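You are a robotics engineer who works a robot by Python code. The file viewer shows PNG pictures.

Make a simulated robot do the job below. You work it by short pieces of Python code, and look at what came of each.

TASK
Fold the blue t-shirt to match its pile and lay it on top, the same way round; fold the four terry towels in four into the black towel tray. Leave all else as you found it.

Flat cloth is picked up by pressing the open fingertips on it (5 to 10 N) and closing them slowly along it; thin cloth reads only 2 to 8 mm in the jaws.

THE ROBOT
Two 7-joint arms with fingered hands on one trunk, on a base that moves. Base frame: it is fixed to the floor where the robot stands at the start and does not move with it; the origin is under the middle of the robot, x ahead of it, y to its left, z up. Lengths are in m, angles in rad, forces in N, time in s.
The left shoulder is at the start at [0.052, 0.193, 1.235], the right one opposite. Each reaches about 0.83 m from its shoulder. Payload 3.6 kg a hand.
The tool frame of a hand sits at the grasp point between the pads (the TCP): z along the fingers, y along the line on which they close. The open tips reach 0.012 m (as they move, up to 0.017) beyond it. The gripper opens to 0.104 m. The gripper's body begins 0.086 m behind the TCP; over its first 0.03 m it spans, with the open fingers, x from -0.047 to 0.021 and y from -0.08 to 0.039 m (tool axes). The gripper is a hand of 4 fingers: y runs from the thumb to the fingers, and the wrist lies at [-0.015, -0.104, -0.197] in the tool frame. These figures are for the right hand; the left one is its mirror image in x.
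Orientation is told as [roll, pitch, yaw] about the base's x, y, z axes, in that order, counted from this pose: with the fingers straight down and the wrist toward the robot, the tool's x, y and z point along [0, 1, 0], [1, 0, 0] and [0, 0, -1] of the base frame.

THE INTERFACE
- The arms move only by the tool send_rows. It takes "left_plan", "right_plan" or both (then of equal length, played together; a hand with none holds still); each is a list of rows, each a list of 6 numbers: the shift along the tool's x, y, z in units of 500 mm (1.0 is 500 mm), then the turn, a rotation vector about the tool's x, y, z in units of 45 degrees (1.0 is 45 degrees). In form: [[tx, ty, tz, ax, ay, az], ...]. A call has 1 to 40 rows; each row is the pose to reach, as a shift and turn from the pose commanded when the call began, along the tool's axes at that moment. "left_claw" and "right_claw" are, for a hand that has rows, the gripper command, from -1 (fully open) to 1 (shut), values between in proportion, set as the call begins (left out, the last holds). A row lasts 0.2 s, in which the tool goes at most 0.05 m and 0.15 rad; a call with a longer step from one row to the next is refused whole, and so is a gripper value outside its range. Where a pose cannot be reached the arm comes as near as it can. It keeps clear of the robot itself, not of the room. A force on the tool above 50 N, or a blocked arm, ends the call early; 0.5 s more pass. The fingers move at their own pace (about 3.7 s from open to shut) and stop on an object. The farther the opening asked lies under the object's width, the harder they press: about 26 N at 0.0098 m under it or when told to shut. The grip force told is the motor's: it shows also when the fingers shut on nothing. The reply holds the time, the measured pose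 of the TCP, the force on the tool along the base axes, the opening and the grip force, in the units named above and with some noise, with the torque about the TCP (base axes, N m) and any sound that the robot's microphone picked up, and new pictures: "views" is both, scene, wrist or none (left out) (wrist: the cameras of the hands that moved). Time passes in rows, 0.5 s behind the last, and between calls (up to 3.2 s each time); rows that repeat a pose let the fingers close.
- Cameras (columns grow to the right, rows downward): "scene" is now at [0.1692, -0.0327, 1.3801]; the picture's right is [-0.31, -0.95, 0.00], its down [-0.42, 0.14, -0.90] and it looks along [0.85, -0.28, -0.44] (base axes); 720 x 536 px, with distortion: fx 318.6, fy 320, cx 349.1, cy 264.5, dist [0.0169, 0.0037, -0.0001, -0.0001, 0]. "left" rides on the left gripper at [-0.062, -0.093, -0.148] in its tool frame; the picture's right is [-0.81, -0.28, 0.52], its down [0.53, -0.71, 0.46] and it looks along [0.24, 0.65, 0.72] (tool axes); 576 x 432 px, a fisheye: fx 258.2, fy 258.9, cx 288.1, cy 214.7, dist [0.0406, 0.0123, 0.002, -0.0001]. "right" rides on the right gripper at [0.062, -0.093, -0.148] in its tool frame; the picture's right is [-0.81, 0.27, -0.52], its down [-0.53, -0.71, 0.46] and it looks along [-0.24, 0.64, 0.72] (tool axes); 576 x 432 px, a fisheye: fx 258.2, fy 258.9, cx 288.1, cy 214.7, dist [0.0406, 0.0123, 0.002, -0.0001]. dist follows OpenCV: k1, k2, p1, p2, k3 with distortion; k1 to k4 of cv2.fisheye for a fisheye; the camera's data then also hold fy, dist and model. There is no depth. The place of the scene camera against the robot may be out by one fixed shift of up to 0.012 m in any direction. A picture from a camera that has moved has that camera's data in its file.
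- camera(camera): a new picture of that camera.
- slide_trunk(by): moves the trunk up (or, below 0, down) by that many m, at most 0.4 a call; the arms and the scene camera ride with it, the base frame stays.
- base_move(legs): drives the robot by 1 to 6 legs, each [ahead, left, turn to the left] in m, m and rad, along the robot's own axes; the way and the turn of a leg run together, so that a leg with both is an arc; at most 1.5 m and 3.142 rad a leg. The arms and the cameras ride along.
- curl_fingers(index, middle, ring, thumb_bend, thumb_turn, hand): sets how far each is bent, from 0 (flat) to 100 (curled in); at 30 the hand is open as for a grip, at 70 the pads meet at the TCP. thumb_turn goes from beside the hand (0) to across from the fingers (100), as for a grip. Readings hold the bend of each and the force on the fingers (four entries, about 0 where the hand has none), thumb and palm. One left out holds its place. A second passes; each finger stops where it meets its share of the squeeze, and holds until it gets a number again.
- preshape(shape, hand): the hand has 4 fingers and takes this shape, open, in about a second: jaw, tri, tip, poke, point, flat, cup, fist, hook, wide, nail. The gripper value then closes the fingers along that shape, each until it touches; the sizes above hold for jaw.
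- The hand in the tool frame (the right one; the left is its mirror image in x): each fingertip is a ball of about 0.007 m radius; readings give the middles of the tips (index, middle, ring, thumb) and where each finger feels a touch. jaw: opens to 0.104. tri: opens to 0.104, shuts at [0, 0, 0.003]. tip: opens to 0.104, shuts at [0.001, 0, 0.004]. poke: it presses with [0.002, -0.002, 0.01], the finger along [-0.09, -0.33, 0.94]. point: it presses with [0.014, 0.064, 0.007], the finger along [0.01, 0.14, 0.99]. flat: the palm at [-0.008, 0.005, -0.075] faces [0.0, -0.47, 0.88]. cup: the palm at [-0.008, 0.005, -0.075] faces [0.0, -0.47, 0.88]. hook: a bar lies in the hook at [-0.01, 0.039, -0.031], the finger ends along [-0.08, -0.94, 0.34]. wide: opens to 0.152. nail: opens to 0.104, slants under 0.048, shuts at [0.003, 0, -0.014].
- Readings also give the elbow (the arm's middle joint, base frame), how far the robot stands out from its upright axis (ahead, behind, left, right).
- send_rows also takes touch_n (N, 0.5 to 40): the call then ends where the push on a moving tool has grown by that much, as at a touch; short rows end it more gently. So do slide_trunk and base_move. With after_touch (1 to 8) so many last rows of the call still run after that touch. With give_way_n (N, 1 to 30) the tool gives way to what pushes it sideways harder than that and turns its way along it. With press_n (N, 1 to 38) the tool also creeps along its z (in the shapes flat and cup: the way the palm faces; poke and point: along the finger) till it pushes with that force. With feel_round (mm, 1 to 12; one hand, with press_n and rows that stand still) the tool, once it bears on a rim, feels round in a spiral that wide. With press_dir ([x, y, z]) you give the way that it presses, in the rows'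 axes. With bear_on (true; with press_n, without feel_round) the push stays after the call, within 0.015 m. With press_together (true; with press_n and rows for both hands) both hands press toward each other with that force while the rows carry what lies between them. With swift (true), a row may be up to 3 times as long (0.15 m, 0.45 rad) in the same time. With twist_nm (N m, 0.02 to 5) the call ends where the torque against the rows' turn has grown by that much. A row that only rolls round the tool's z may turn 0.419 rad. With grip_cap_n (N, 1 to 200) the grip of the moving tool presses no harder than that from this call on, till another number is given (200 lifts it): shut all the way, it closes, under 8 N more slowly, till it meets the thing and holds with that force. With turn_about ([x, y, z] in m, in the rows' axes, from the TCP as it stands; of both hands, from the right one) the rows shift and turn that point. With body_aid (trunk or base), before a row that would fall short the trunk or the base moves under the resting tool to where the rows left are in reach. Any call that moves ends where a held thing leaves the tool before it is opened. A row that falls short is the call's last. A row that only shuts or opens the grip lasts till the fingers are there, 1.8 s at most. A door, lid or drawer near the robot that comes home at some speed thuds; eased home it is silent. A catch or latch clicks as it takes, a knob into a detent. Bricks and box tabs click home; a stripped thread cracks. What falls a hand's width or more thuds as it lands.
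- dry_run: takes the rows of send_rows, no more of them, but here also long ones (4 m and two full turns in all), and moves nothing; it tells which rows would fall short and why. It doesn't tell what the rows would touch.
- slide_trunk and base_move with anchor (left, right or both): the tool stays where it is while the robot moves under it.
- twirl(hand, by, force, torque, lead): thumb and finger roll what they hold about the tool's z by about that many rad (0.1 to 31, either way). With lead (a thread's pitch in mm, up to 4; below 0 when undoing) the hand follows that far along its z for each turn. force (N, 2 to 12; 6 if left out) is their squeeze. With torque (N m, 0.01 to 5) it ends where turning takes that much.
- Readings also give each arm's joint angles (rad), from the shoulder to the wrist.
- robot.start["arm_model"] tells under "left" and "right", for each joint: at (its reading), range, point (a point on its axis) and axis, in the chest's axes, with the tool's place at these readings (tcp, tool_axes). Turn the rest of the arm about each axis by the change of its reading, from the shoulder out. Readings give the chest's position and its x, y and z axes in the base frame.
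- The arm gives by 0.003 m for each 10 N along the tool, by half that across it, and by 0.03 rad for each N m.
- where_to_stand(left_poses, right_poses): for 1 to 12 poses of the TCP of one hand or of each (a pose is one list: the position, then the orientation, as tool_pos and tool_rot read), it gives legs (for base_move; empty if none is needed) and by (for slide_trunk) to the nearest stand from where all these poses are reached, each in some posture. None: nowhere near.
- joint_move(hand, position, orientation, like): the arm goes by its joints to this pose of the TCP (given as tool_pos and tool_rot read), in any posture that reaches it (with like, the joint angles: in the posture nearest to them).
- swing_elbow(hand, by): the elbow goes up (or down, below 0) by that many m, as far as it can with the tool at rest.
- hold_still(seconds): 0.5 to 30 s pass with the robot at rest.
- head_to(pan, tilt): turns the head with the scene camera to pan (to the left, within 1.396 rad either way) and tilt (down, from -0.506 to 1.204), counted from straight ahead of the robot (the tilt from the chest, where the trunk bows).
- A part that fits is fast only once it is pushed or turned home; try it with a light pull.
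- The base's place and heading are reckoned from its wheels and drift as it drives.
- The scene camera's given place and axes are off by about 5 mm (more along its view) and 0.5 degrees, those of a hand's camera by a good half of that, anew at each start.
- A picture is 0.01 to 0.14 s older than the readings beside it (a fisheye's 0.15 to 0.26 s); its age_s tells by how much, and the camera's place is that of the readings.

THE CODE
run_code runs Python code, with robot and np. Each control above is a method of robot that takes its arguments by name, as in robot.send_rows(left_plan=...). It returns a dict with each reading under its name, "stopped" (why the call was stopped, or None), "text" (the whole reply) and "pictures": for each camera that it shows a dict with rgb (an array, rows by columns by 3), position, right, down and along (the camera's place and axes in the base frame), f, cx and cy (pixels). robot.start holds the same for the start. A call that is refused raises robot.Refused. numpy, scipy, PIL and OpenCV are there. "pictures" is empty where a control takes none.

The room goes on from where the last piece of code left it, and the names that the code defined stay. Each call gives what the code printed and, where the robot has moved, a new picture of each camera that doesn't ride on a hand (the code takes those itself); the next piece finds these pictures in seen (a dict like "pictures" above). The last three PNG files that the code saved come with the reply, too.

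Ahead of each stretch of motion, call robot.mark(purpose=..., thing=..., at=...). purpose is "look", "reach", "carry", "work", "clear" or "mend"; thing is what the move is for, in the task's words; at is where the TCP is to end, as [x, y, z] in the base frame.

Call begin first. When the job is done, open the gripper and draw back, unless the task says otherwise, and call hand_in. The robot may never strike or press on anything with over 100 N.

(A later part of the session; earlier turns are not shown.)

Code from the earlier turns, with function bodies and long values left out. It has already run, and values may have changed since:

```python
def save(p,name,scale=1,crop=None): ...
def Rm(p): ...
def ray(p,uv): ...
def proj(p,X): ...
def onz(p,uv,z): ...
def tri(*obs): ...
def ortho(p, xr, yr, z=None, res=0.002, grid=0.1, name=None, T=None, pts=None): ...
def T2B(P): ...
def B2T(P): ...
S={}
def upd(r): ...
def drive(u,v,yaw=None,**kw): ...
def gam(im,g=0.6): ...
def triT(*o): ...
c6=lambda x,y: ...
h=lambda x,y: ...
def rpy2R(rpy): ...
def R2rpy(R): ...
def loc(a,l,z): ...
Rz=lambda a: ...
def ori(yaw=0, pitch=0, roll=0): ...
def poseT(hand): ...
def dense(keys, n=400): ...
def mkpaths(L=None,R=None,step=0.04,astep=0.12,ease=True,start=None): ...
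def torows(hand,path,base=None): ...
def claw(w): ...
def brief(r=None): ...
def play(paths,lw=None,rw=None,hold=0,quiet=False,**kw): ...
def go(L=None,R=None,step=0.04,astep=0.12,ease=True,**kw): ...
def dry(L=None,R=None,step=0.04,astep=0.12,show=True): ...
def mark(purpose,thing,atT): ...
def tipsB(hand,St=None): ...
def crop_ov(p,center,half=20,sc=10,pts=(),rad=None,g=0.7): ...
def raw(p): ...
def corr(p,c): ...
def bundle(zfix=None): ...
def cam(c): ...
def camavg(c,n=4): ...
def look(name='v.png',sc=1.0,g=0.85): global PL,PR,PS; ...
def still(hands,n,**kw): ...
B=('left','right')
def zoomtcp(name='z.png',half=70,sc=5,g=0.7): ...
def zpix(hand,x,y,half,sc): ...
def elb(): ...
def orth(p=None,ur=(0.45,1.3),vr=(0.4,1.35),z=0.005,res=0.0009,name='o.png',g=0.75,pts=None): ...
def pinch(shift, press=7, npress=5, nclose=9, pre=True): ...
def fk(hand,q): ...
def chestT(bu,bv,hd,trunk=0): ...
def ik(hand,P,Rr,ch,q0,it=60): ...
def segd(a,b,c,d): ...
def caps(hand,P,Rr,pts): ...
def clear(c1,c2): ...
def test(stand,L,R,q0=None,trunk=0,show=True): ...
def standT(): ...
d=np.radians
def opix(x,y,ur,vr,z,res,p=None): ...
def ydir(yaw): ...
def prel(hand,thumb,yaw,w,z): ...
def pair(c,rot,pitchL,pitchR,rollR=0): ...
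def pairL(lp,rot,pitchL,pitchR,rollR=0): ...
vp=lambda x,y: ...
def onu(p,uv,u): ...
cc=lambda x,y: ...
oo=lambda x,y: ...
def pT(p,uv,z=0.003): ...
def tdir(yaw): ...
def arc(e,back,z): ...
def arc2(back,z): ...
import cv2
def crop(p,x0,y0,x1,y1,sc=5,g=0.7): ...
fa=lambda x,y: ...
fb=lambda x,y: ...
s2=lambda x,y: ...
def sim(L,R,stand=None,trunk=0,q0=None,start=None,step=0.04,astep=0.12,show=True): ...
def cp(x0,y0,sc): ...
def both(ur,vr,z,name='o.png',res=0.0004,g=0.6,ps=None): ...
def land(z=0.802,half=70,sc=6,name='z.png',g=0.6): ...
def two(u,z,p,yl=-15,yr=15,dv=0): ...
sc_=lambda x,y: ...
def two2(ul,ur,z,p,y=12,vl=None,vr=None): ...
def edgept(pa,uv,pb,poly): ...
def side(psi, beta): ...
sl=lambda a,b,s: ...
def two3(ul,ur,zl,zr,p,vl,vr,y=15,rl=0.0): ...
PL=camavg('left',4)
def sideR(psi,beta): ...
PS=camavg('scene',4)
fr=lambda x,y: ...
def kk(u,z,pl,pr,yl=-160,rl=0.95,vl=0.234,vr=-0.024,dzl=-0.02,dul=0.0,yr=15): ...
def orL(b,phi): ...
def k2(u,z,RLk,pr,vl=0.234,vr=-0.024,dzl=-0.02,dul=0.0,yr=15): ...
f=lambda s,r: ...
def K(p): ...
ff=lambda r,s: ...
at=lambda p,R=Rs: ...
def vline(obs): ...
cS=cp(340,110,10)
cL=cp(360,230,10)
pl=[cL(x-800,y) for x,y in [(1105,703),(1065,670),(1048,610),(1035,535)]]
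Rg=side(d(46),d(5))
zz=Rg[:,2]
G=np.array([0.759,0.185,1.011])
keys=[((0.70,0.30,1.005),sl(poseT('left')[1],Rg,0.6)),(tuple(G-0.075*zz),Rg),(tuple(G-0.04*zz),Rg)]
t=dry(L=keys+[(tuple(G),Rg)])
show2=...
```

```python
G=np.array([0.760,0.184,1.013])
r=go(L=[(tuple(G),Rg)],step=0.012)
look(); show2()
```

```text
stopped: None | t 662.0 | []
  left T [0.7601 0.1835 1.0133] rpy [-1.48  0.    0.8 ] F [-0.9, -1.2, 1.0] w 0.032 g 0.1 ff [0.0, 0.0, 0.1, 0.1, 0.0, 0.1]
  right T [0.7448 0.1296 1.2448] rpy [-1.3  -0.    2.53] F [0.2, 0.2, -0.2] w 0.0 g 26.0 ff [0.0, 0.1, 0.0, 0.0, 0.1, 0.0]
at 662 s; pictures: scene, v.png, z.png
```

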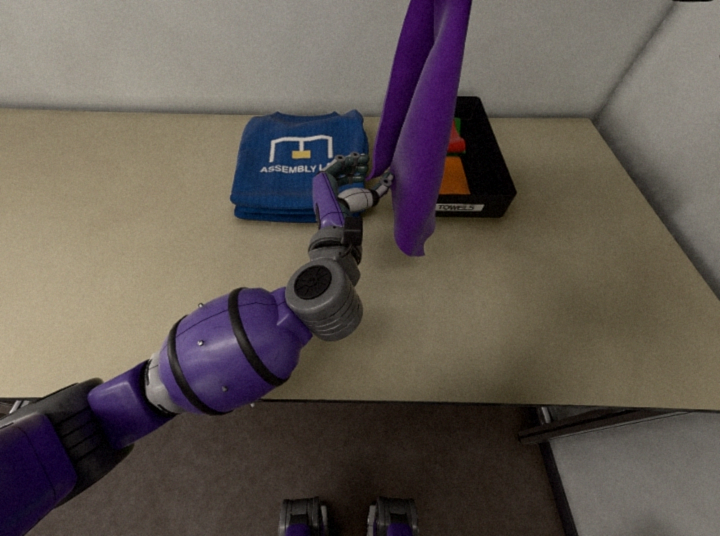

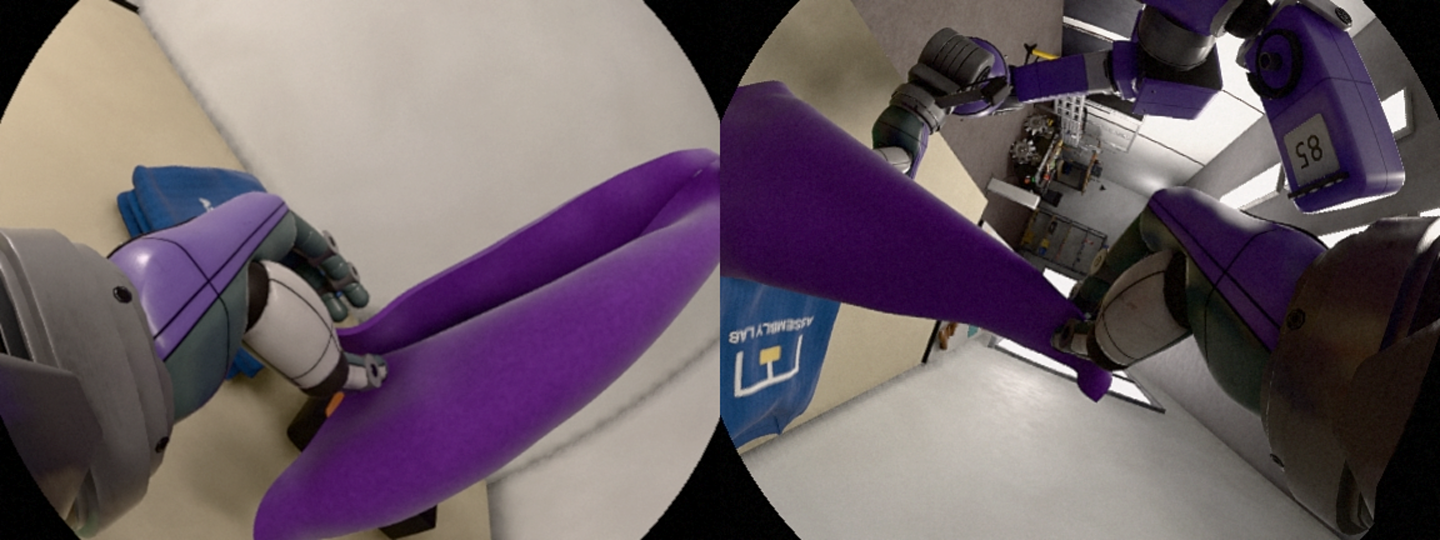

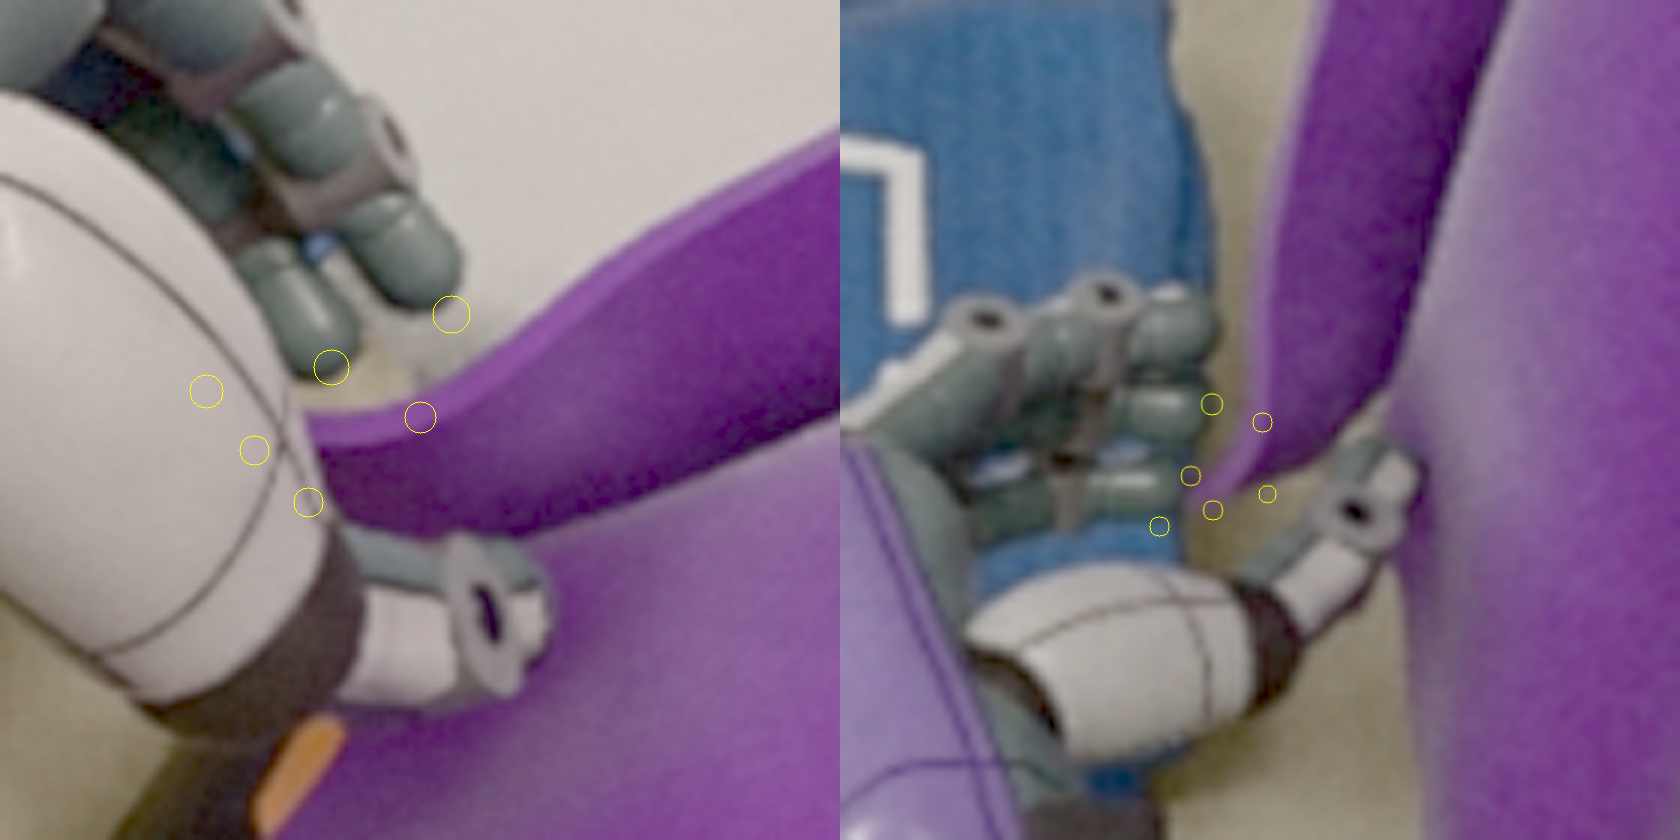

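```python
yy=Rg[:,1]
G=G+0.012*zz+0.006*yy+np.array([0,0,0.002])
r=go(L=[(tuple(G),Rg)],step=0.005,lw=0.02,hold=1)
look(); show2()
```

```text
stopped: None | t 663.7 | []
  left T [0.7727 0.1808 1.014 ] rpy [-1.48  0.    0.8 ] F [-0.8, -1.3, 1.2] w 0.0184 g 0.0 ff [0.0, 0.1, 0.0, 0.1, 0.0, 0.1]
  right T [0.7448 0.1297 1.2448] rpy [-1.3  -0.    2.53] F [0.2, 0.2, -0.2] w 0.0 g 25.6 ff [0.1, 0.0, 0.0, 0.1, 0.0, 0.1]
at 667 s; pictures: scene, v.png, z.png
```

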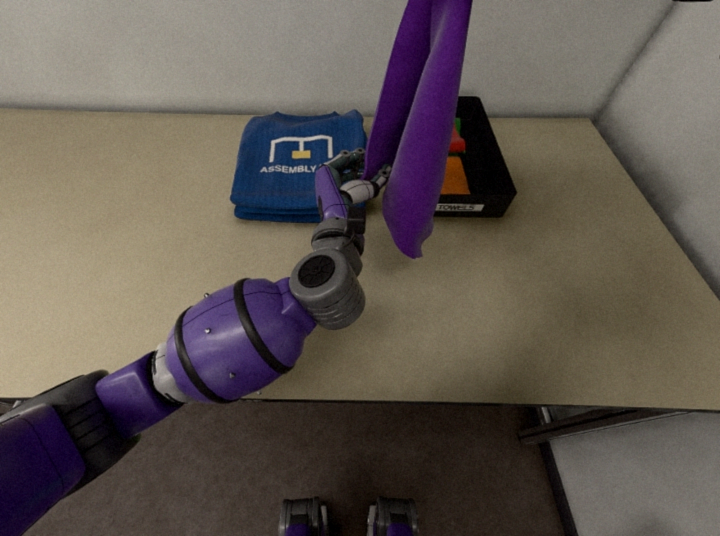

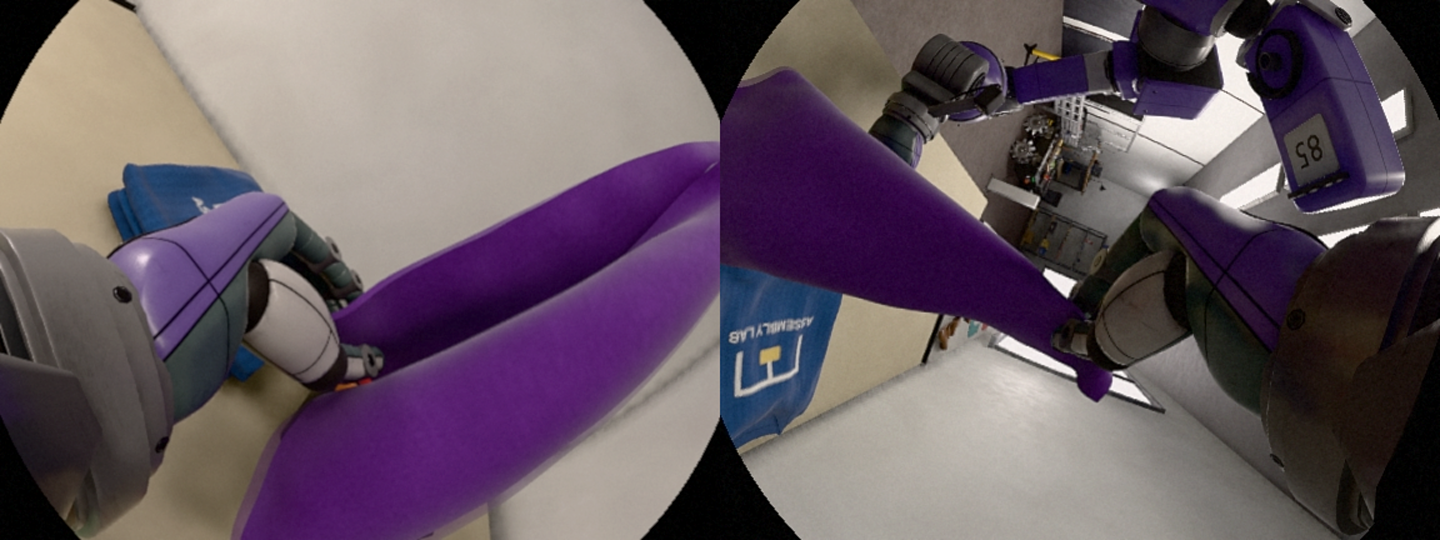

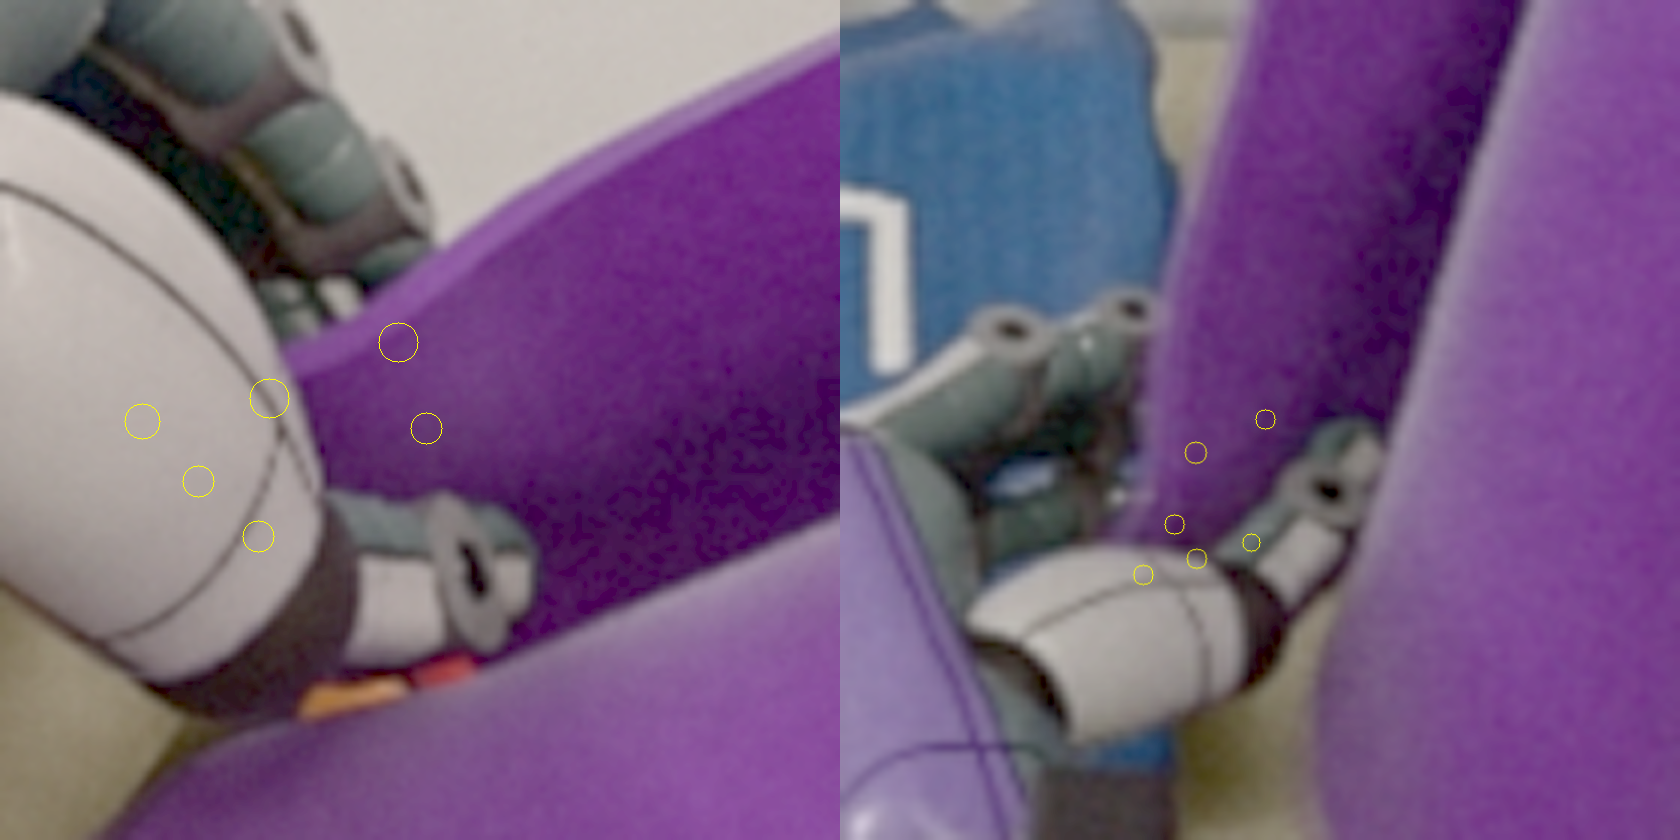

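```python
G=G-0.010*zz-0.002*yy
r=go(L=[(tuple(G),Rg)],step=0.011,lw=0.0,hold=4,ease=False)
look(); show2()
print(np.linalg.norm(poseT('left')[0]-poseT('right')[0]))
```

```text
stopped: None | t 670.1 | []
  left T [0.7643 0.1849 1.0144] rpy [-1.48 -0.    0.8 ] F [-0.9, -1.1, 1.2] w 0.0 g 26.0 ff [0.1, 0.0, 0.0, 0.0, 0.0, 0.1]
  right T [0.7448 0.1297 1.2449] rpy [-1.3  -0.    2.53] F [0.0, 0.3, -0.2] w 0.0 g 25.8 ff [0.0, 0.1, 0.1, 0.0, 0.0, 0.0]
0.23781509624075586
at 673 s; pictures: scene, v.png, z.png
```

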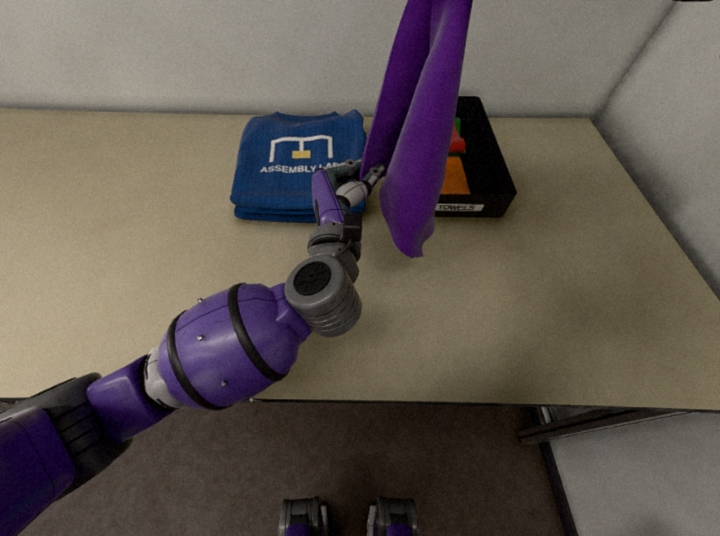

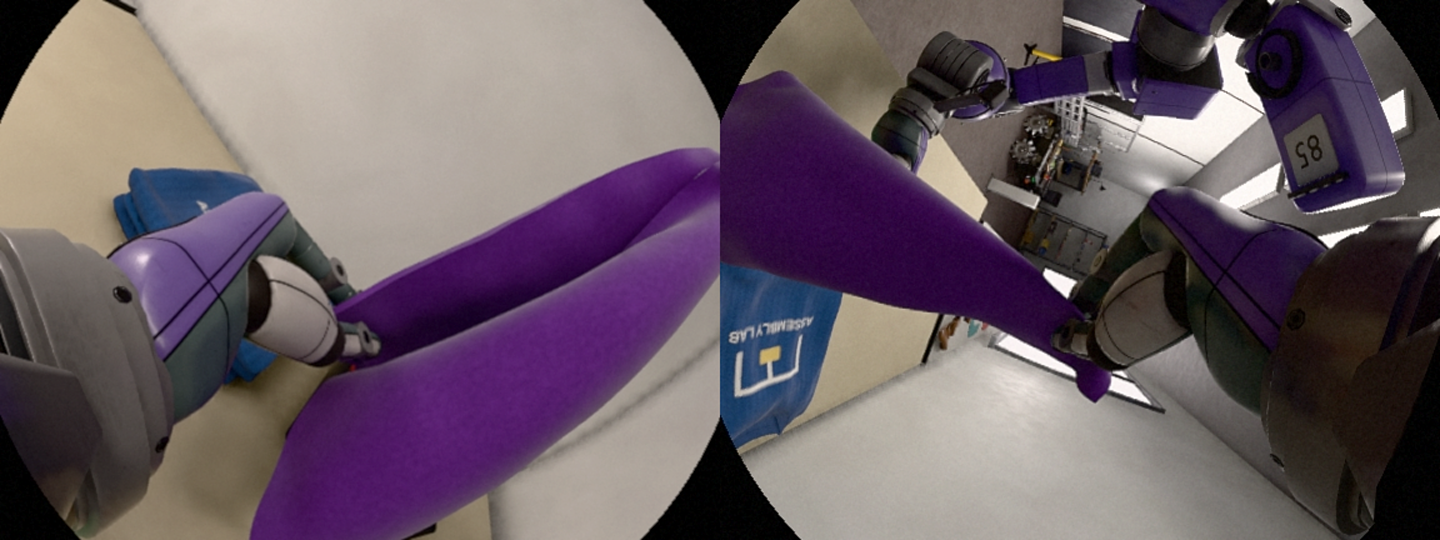

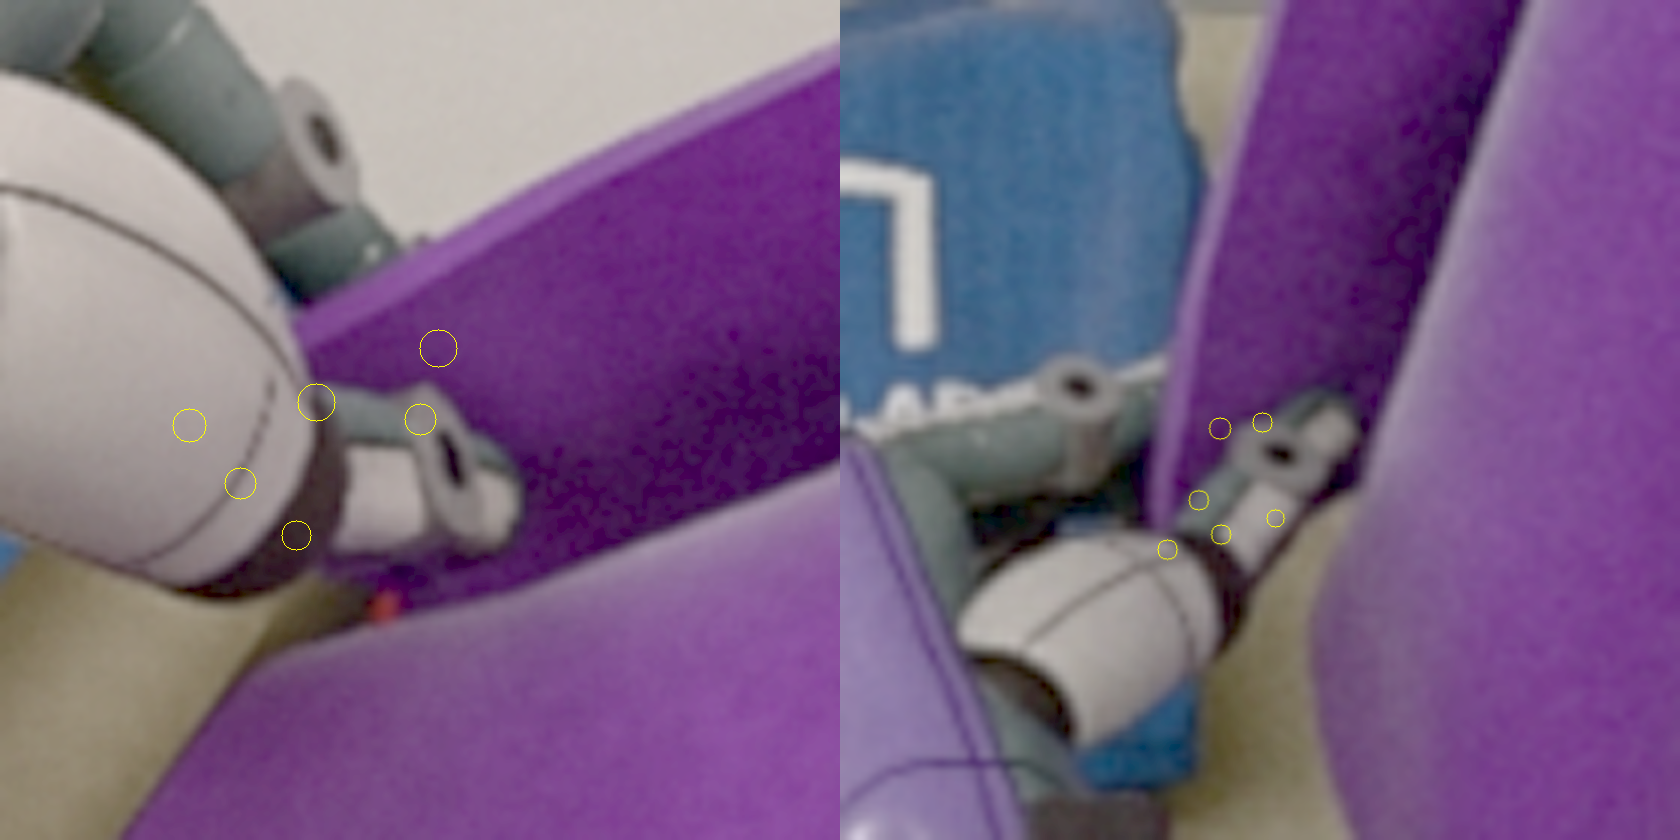

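```python
RL1=ori(d(-15),-0.25); RR0=poseT('right')[1]; RR1=ori(d(163),0.2,-1.05)
Lk=[((0.768,0.235,1.065),sl(Rg,RL1,0.4)),((0.775,0.305,1.125),sl(Rg,RL1,0.8)),((0.785,0.332,1.135),RL1)]
Rk=[((0.755,0.128,1.245),sl(RR0,RR1,0.25)),((0.77,0.118,1.215),sl(RR0,RR1,0.6)),((0.785,0.104,1.13),RR1)]
t=dry(L=Lk,R=Rk)
pp=mkpaths(Lk,Rk,0.028,0.11)
print(np.round([np.linalg.norm(a[0]-b[0]) for a,b in zip(pp['left'],pp['right'])],3))
print(np.round([max(b[0][2]-0.39,a[0][2]-0.275) for a,b in zip(pp['left'],pp['right'])],3))
sim(Lk,Rk)
if 'every row' in t:
    mark('work','purple towel',(0.785,0.332,1.135))
    r=go(L=Lk,R=Rk,step=0.028,astep=0.11,hold=2)
    look(); look()
    save(crop(PS,220,30,500,260,4,0.5),'a.png',1); save(crop(PL,250,40,570,390,3,0.5),'b.png',1)
```

```text
15 rows: left hand would fall short: row 5, 6, 7, 8, 9, 10, 11, 12, 13, 14, 15 (row 5: joint 5 at its end (1 is at the shoulder); short by 0.008 m and 0.07 rad; another posture of the arm reaches the last pose; with body_aid the robot looks for a place from which the rows are in reach)
[0.235 0.23  0.224 0.22  0.216 0.212 0.209 0.206 0.203 0.201 0.202 0.204 0.208 0.213 0.219 0.225 0.228]
[0.855 0.855 0.855 0.855 0.855 0.855 0.855 0.853 0.85  0.845 0.839 0.845 0.85  0.855 0.858 0.86  0.86 ]
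sim: max err [0.1291 0.0003] min clear 0.150 min elbow z [0.9703 1.1253] R elbow v min -0.16 j4 max [2.28 1.66] q end [ 2.6  0.7 -2.5  1.8  2.8  0.  -0.6] [ 1.5  0.6 -0.6  1.2  2.  -1.8 -2.6]
at 677 s; pictures: scene
```

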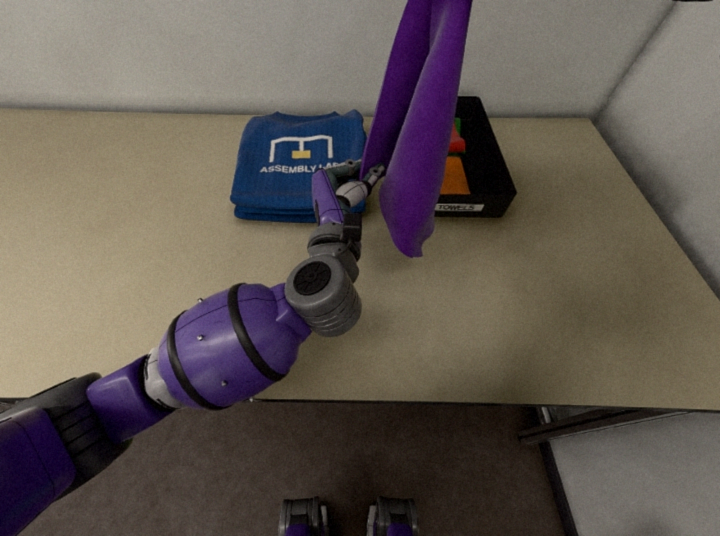

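```python
print(np.round(S['left_joint angles'],2))
for ps,be in ((10,15),(0,15),(-10,20),(-20,25)):
    Rm1=side(d(ps),d(be))
    Lk=[((0.768,0.235,1.05),sl(Rg,Rm1,0.7)),((0.772,0.28,1.095),Rm1),((0.78,0.32,1.13),sl(Rm1,RL1,0.55)),((0.785,0.332,1.135),RL1)]
    Rk=[((0.752,0.128,1.245),sl(RR0,RR1,0.2)),((0.76,0.124,1.238),sl(RR0,RR1,0.45)),((0.773,0.114,1.195),sl(RR0,RR1,0.75)),((0.785,0.104,1.13),RR1)]
    print(ps,be,dry(L=Lk,R=Rk,show=False)[:150]); sim(Lk,Rk)
```

```text
[ 0.77  0.37 -1.05  2.    2.35  1.09 -0.4 ]
10 15 left hand would fall short: row 11, 12, 13, 14, 15, 16, 17, 18 (row 11: joint 3, 5 at its end (1 is at the shoulder); short by 0.01 m and 0.14 rad; an
sim: max err [0.1291 0.0003] min clear 0.165 min elbow z [0.9726 1.1256] R elbow v min -0.16 j4 max [2.13 1.66] q end [ 2.6  0.7 -2.5  1.8  2.8  0.  -0.6] [ 1.5  0.6 -0.6  1.2  2.  -1.8 -2.6]
0 15 every row is in reach
sim: max err [0.1291 0.0003] min clear 0.165 min elbow z [0.9722 1.1252] R elbow v min -0.16 j4 max [2.1  1.66] q end [ 2.6  0.7 -2.5  1.8  2.8  0.  -0.6] [ 1.5  0.6 -0.6  1.2  2.  -1.8 -2.6]
-10 20 every row is in reach
sim: max err [0.0002 0.0002] min clear 0.165 min elbow z [0.9718 1.1249] R elbow v min -0.16 j4 max [2.09 1.66] q end [ 2.9  0.6 -2.5  2.1  1.  -0.6  1.5] [ 1.5  0.6 -0.6  1.2  2.  -1.8 -2.6]
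-20 25 every row is in reach
sim: max err [0.0002 0.0003] min clear 0.164 min elbow z [0.9716 1.1247] R elbow v min -0.16 j4 max [2.09 1.66] q end [ 2.9  0.6 -2.5  2.1  1.  -0.6  1.5] [ 1.5  0.6 -0.6  1.2  2.  -1.8 -2.6]
at 682 s; pictures: scene
```

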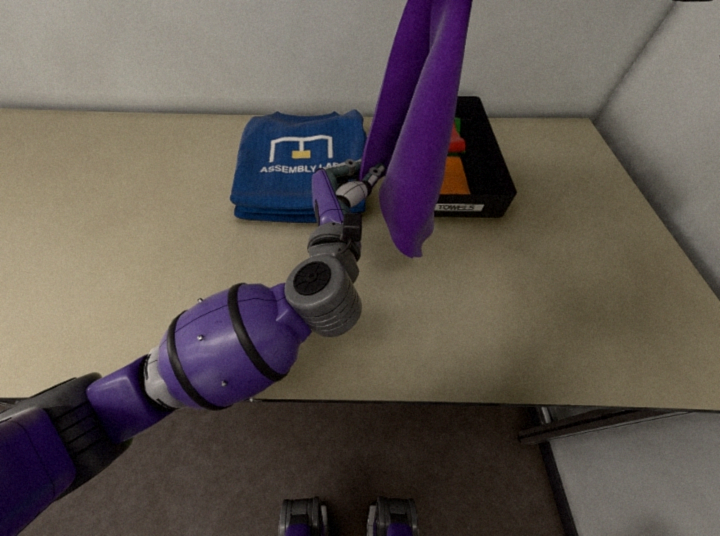

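```python
def traj(Lk,Rk,hand='left',step=0.028,astep=0.11):
    pa=mkpaths(Lk,Rk,step,astep); q={hd_:S[hd_+'_joint angles'] for hd_ in B}; out=[]
    n=len(next(iter(pa.values())))
    for hd_ in B:
        if hd_ not in pa: pa[hd_]=[poseT(hd_)]*n
    for a,b in zip(pa['left'],pa['right']):
        o=test(standT(),a,b,q,0,False); q={k:o[k][0] for k in B}; out.append(np.r_[q[hand],o[hand][2][3],o[hand][1]])
    return np.array(out)
for ps,be in ((-10,20),(-25,5),(-35,5),(-40,10)):
    Rm1=side(d(ps),d(be))
    Lk=[((0.768,0.235,1.04),sl(Rg,Rm1,0.6)),((0.772,0.275,1.07),Rm1),((0.78,0.32,1.12),sl(Rm1,RL1,0.55)),((0.785,0.332,1.135),RL1)]
    o=traj(Lk,Rk); print(ps,be,len(o)); print(o[::3].round(2)); print(o[-1].round(2))
```

```text
-10 20 22
[[ 0.79  0.43 -1.05  2.03  2.4   1.04 -0.41  0.43  0.52  0.97  0.  ]
 [ 0.95  0.73 -1.06  2.09  2.77  0.69 -0.48  0.44  0.6   1.03  0.  ]
 [ 1.46  0.97 -1.49  1.99  2.84  0.27 -0.22  0.47  0.65  1.14  0.  ]
 [ 1.78  0.99 -1.71  1.77  2.84 -0.27 -0.14  0.49  0.66  1.2   0.  ]
 [ 2.36  0.96 -2.24  1.87  2.61 -0.16  0.11  0.48  0.65  1.3   0.  ]
 [ 2.73  0.81 -2.55  1.95  1.78 -0.13  0.94  0.47  0.63  1.38  0.  ]
 [ 2.82  0.73 -2.51  2.02  1.19 -0.38  1.41  0.47  0.61  1.41  0.  ]
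 [ 2.85  0.64 -2.48  2.08  1.02 -0.6   1.5   0.48  0.58  1.43  0.  ]]
[ 2.85  0.64 -2.48  2.08  1.02 -0.6   1.5   0.48  0.58  1.43  0.  ]
-25 5 27
[[ 0.78  0.42 -1.05  2.02  2.39  1.03 -0.39  0.43  0.52  0.97  0.  ]
 [ 0.89  0.69 -1.04  2.04  2.63  0.61 -0.33  0.43  0.59  1.02  0.  ]
 [ 1.06  0.85 -1.09  1.9   2.79  0.11 -0.28  0.45  0.63  1.07  0.  ]
 [ 1.28  0.88 -1.2   1.64  2.84 -0.43 -0.22  0.47  0.64  1.11  0.  ]
 [ 1.46  0.85 -1.28  1.44  2.76 -0.77 -0.14  0.5   0.63  1.14  0.  ]
 [ 1.72  0.98 -1.46  1.62  2.48 -0.63  0.07  0.49  0.66  1.19  0.  ]
 [ 2.04  1.03 -1.69  1.77  2.07 -0.56  0.41  0.48  0.66  1.25  0.  ]
 [ 2.3   1.   -1.88  1.91  1.57 -0.61  0.82  0.48  0.66  1.29  0.  ]
 [ 2.42  0.92 -1.94  2.03  1.18 -0.81  1.12  0.49  0.65  1.32  0.  ]]
[ 2.45  0.86 -1.96  2.08  1.03 -0.94  1.21  0.5   0.63  1.33  0.  ]
-35 5 29
[[ 0.78  0.42 -1.05  2.02  2.39  1.03 -0.39  0.43  0.52  0.97  0.  ]
 [ 0.89  0.68 -1.04  2.04  2.62  0.61 -0.33  0.44  0.59  1.02  0.  ]
 [ 1.06  0.83 -1.09  1.89  2.78  0.11 -0.28  0.45  0.63  1.07  0.  ]
 [ 1.26  0.85 -1.19  1.63  2.83 -0.42 -0.22  0.48  0.63  1.1   0.  ]
 [ 1.43  0.73 -1.25  1.26  2.81 -0.96 -0.19  0.52  0.6   1.12  0.  ]
 [ 1.59  0.81 -1.33  1.34  2.65 -0.94 -0.1   0.52  0.62  1.16  0.  ]
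 [ 1.81  0.94 -1.46  1.56  2.37 -0.78  0.1   0.5   0.65  1.21  0.  ]
 [ 2.06  0.99 -1.65  1.75  1.97 -0.68  0.43  0.49  0.66  1.26  0.  ]
 [ 2.27  0.98 -1.79  1.92  1.48 -0.73  0.83  0.49  0.66  1.29  0.  ]
 [ 2.36  0.9  -1.85  2.06  1.07 -0.95  1.13  0.5   0.64  1.32  0.  ]]
[ 2.37  0.88 -1.86  2.08  1.02 -0.99  1.17  0.5   0.64  1.32  0.  ]
-40 10 29
[[ 0.78  0.42 -1.05  2.02  2.39  1.03 -0.39  0.43  0.52  0.97  0.  ]
 [ 0.9   0.69 -1.05  2.04  2.64  0.62 -0.36  0.44  0.59  1.02  0.  ]
 [ 1.1   0.85 -1.14  1.9   2.83  0.13 -0.34  0.46  0.63  1.07  0.  ]
 [ 1.34  0.86 -1.29  1.64  2.84 -0.39 -0.25  0.48  0.63  1.11  0.  ]
 [ 1.5   0.74 -1.34  1.27  2.82 -0.93 -0.22  0.52  0.6   1.13  0.  ]
 [ 1.65  0.74 -1.4   1.22  2.7  -1.06 -0.17  0.54  0.6   1.17  0.  ]
 [ 1.85  0.89 -1.52  1.48  2.44 -0.85  0.01  0.51  0.64  1.22  0.  ]
 [ 2.11  0.97 -1.7   1.7   2.06 -0.71  0.32  0.49  0.65  1.26  0.  ]
 [ 2.34  0.96 -1.88  1.9   1.55 -0.7   0.78  0.49  0.65  1.31  0.  ]
 [ 2.44  0.88 -1.95  2.06  1.09 -0.89  1.16  0.49  0.64  1.33  0.  ]]
[ 2.45  0.86 -1.96  2.08  1.03 -0.94  1.21  0.5   0.63  1.33  0.  ]
at 682 s; pictures: none, as the robot has not moved
```

```python
import inspect
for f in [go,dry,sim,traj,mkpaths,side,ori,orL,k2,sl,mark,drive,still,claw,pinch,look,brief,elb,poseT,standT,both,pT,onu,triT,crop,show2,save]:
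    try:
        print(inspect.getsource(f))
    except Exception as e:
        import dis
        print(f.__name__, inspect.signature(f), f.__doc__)
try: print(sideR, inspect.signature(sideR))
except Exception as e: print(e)
print(poseT('left'),poseT('right'))
print(Rk)
```

```text
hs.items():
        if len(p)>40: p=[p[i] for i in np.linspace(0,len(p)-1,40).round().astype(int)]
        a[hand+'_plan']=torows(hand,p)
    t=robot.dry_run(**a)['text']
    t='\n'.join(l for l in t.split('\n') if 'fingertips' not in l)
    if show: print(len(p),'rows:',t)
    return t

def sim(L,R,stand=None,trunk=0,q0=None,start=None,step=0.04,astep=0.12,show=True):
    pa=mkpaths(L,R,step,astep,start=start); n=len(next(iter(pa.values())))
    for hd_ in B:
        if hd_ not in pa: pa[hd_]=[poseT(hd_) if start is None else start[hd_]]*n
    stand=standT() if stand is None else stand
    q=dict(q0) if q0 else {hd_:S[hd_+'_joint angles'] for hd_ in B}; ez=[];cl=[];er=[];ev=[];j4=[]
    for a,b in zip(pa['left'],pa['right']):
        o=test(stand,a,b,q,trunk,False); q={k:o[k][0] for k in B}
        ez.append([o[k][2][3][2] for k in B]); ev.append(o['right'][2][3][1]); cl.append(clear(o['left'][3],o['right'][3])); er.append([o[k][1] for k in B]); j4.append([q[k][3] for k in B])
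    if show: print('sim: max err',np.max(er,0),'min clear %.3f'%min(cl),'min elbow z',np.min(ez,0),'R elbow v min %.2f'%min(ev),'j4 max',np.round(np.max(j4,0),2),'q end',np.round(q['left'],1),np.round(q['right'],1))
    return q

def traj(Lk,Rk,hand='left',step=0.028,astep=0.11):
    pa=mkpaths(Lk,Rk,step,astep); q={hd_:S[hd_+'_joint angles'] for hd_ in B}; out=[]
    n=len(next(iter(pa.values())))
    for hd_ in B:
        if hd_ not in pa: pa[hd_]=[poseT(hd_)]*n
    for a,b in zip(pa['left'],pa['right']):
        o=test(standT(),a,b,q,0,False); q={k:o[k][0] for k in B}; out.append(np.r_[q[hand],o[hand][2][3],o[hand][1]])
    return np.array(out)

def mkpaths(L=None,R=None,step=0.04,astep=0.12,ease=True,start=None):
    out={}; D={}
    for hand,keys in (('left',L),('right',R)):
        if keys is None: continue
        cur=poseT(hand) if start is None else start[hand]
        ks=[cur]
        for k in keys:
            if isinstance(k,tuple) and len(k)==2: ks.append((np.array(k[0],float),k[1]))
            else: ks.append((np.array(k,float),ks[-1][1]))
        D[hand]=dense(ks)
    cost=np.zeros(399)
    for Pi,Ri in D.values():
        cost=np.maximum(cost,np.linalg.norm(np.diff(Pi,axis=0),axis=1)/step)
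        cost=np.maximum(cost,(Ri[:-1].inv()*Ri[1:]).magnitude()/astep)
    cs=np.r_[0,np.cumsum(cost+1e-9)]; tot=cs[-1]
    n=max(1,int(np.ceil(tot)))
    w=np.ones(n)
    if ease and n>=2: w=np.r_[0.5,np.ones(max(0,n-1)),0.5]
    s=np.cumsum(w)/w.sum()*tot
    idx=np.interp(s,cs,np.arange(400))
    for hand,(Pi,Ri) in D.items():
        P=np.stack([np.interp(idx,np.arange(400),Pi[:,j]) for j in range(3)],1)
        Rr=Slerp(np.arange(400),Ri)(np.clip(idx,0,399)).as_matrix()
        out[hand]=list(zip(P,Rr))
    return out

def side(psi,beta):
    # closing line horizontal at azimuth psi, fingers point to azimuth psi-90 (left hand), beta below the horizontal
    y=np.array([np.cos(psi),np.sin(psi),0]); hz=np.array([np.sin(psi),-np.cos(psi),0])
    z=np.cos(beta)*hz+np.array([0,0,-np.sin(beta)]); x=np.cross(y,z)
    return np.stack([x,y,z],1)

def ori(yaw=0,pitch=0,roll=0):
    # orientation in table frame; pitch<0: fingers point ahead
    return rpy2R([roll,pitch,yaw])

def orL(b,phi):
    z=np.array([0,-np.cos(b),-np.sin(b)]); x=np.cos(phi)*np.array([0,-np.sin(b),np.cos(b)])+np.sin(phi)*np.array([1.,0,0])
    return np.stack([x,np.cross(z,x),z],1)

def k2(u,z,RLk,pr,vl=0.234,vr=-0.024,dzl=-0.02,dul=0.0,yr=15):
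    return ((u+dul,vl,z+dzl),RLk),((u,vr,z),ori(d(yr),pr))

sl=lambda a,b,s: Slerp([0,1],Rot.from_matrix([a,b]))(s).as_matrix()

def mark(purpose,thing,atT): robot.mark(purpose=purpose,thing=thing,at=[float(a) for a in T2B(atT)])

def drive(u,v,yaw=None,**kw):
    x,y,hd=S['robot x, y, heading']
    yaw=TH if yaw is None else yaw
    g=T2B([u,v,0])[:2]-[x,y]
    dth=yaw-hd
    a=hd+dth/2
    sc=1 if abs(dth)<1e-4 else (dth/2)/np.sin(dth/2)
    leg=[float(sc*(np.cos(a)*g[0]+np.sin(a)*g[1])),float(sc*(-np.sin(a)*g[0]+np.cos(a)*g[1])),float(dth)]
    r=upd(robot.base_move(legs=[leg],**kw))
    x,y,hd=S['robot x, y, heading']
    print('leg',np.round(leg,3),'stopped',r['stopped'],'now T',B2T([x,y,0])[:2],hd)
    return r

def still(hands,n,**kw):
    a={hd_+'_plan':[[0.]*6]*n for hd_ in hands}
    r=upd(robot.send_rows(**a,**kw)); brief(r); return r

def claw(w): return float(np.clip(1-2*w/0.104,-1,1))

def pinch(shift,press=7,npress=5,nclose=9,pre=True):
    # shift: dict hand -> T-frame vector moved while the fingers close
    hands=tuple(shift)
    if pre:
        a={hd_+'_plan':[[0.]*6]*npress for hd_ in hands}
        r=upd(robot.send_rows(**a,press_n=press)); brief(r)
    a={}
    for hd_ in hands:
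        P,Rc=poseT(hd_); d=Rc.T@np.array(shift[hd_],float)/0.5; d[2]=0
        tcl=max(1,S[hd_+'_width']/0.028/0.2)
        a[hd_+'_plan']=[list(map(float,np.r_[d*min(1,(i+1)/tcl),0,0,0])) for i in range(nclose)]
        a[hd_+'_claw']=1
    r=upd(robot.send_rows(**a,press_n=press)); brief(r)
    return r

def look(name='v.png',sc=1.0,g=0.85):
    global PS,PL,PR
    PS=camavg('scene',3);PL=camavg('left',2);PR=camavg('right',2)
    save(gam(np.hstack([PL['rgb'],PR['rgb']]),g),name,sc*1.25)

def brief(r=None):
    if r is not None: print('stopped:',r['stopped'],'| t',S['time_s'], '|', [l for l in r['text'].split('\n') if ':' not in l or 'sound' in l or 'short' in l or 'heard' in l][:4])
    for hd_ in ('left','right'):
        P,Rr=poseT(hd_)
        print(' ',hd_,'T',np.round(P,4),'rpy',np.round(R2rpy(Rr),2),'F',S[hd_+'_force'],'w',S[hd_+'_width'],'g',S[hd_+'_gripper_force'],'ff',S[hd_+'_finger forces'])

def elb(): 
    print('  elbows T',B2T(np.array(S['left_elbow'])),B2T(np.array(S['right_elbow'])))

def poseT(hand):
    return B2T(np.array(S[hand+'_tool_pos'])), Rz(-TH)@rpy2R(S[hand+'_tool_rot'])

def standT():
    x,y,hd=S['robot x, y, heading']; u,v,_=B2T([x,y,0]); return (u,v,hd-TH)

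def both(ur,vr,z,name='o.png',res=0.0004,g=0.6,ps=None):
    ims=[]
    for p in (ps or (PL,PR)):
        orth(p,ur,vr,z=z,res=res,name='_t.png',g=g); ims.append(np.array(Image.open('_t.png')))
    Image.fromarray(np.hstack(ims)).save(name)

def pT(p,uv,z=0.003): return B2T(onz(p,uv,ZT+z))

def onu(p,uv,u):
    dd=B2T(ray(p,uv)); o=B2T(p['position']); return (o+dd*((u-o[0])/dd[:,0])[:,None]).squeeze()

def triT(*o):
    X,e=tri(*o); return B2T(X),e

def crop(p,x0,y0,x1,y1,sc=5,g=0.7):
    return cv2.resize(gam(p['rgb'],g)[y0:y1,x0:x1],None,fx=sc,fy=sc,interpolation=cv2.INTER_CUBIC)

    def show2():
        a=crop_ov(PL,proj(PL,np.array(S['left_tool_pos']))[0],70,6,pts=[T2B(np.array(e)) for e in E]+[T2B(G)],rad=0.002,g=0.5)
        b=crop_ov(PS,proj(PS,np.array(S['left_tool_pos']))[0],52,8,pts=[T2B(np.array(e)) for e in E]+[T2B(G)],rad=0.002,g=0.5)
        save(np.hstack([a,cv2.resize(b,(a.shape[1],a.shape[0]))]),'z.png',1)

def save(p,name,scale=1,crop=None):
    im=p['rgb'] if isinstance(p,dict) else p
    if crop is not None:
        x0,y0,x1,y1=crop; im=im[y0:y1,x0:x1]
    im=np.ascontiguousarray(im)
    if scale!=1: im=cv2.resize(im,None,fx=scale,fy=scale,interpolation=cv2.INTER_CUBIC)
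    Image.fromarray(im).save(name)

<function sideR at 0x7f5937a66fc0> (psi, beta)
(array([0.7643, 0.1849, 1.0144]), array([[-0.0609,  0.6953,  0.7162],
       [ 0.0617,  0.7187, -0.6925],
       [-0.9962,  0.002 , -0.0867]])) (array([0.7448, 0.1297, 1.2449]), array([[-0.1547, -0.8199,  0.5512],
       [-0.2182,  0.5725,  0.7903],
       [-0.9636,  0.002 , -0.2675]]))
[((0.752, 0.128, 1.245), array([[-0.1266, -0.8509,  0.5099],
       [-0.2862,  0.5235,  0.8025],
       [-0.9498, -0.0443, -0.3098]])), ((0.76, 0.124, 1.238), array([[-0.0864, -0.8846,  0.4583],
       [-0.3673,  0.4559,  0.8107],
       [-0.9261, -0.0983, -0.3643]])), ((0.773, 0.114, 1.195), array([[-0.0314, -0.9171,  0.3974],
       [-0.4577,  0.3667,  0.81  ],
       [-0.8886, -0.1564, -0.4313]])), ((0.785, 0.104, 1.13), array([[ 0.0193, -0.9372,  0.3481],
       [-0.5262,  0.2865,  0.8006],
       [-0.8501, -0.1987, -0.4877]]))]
at 682 s; pictures: none, as the robot has not moved
```

```python
look()
save(gam(PS['rgb'],0.8),'s.png',2)
brief(); elb()
```

```text
  left T [0.7643 0.1849 1.0144] rpy [-1.48 -0.    0.8 ] F [-0.9, -1.1, 1.2] w 0.0 g 26.0 ff [0.1, 0.0, 0.0, 0.0, 0.0, 0.1]
  right T [0.7448 0.1297 1.2449] rpy [-1.3  -0.    2.53] F [0.0, 0.3, -0.2] w 0.0 g 25.8 ff [0.0, 0.1, 0.1, 0.0, 0.0, 0.0]
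  elbows T [0.4241 0.5022 0.964 ] [ 0.5193 -0.163   1.123 ]
at 685 s; pictures: v.png, s.png
```

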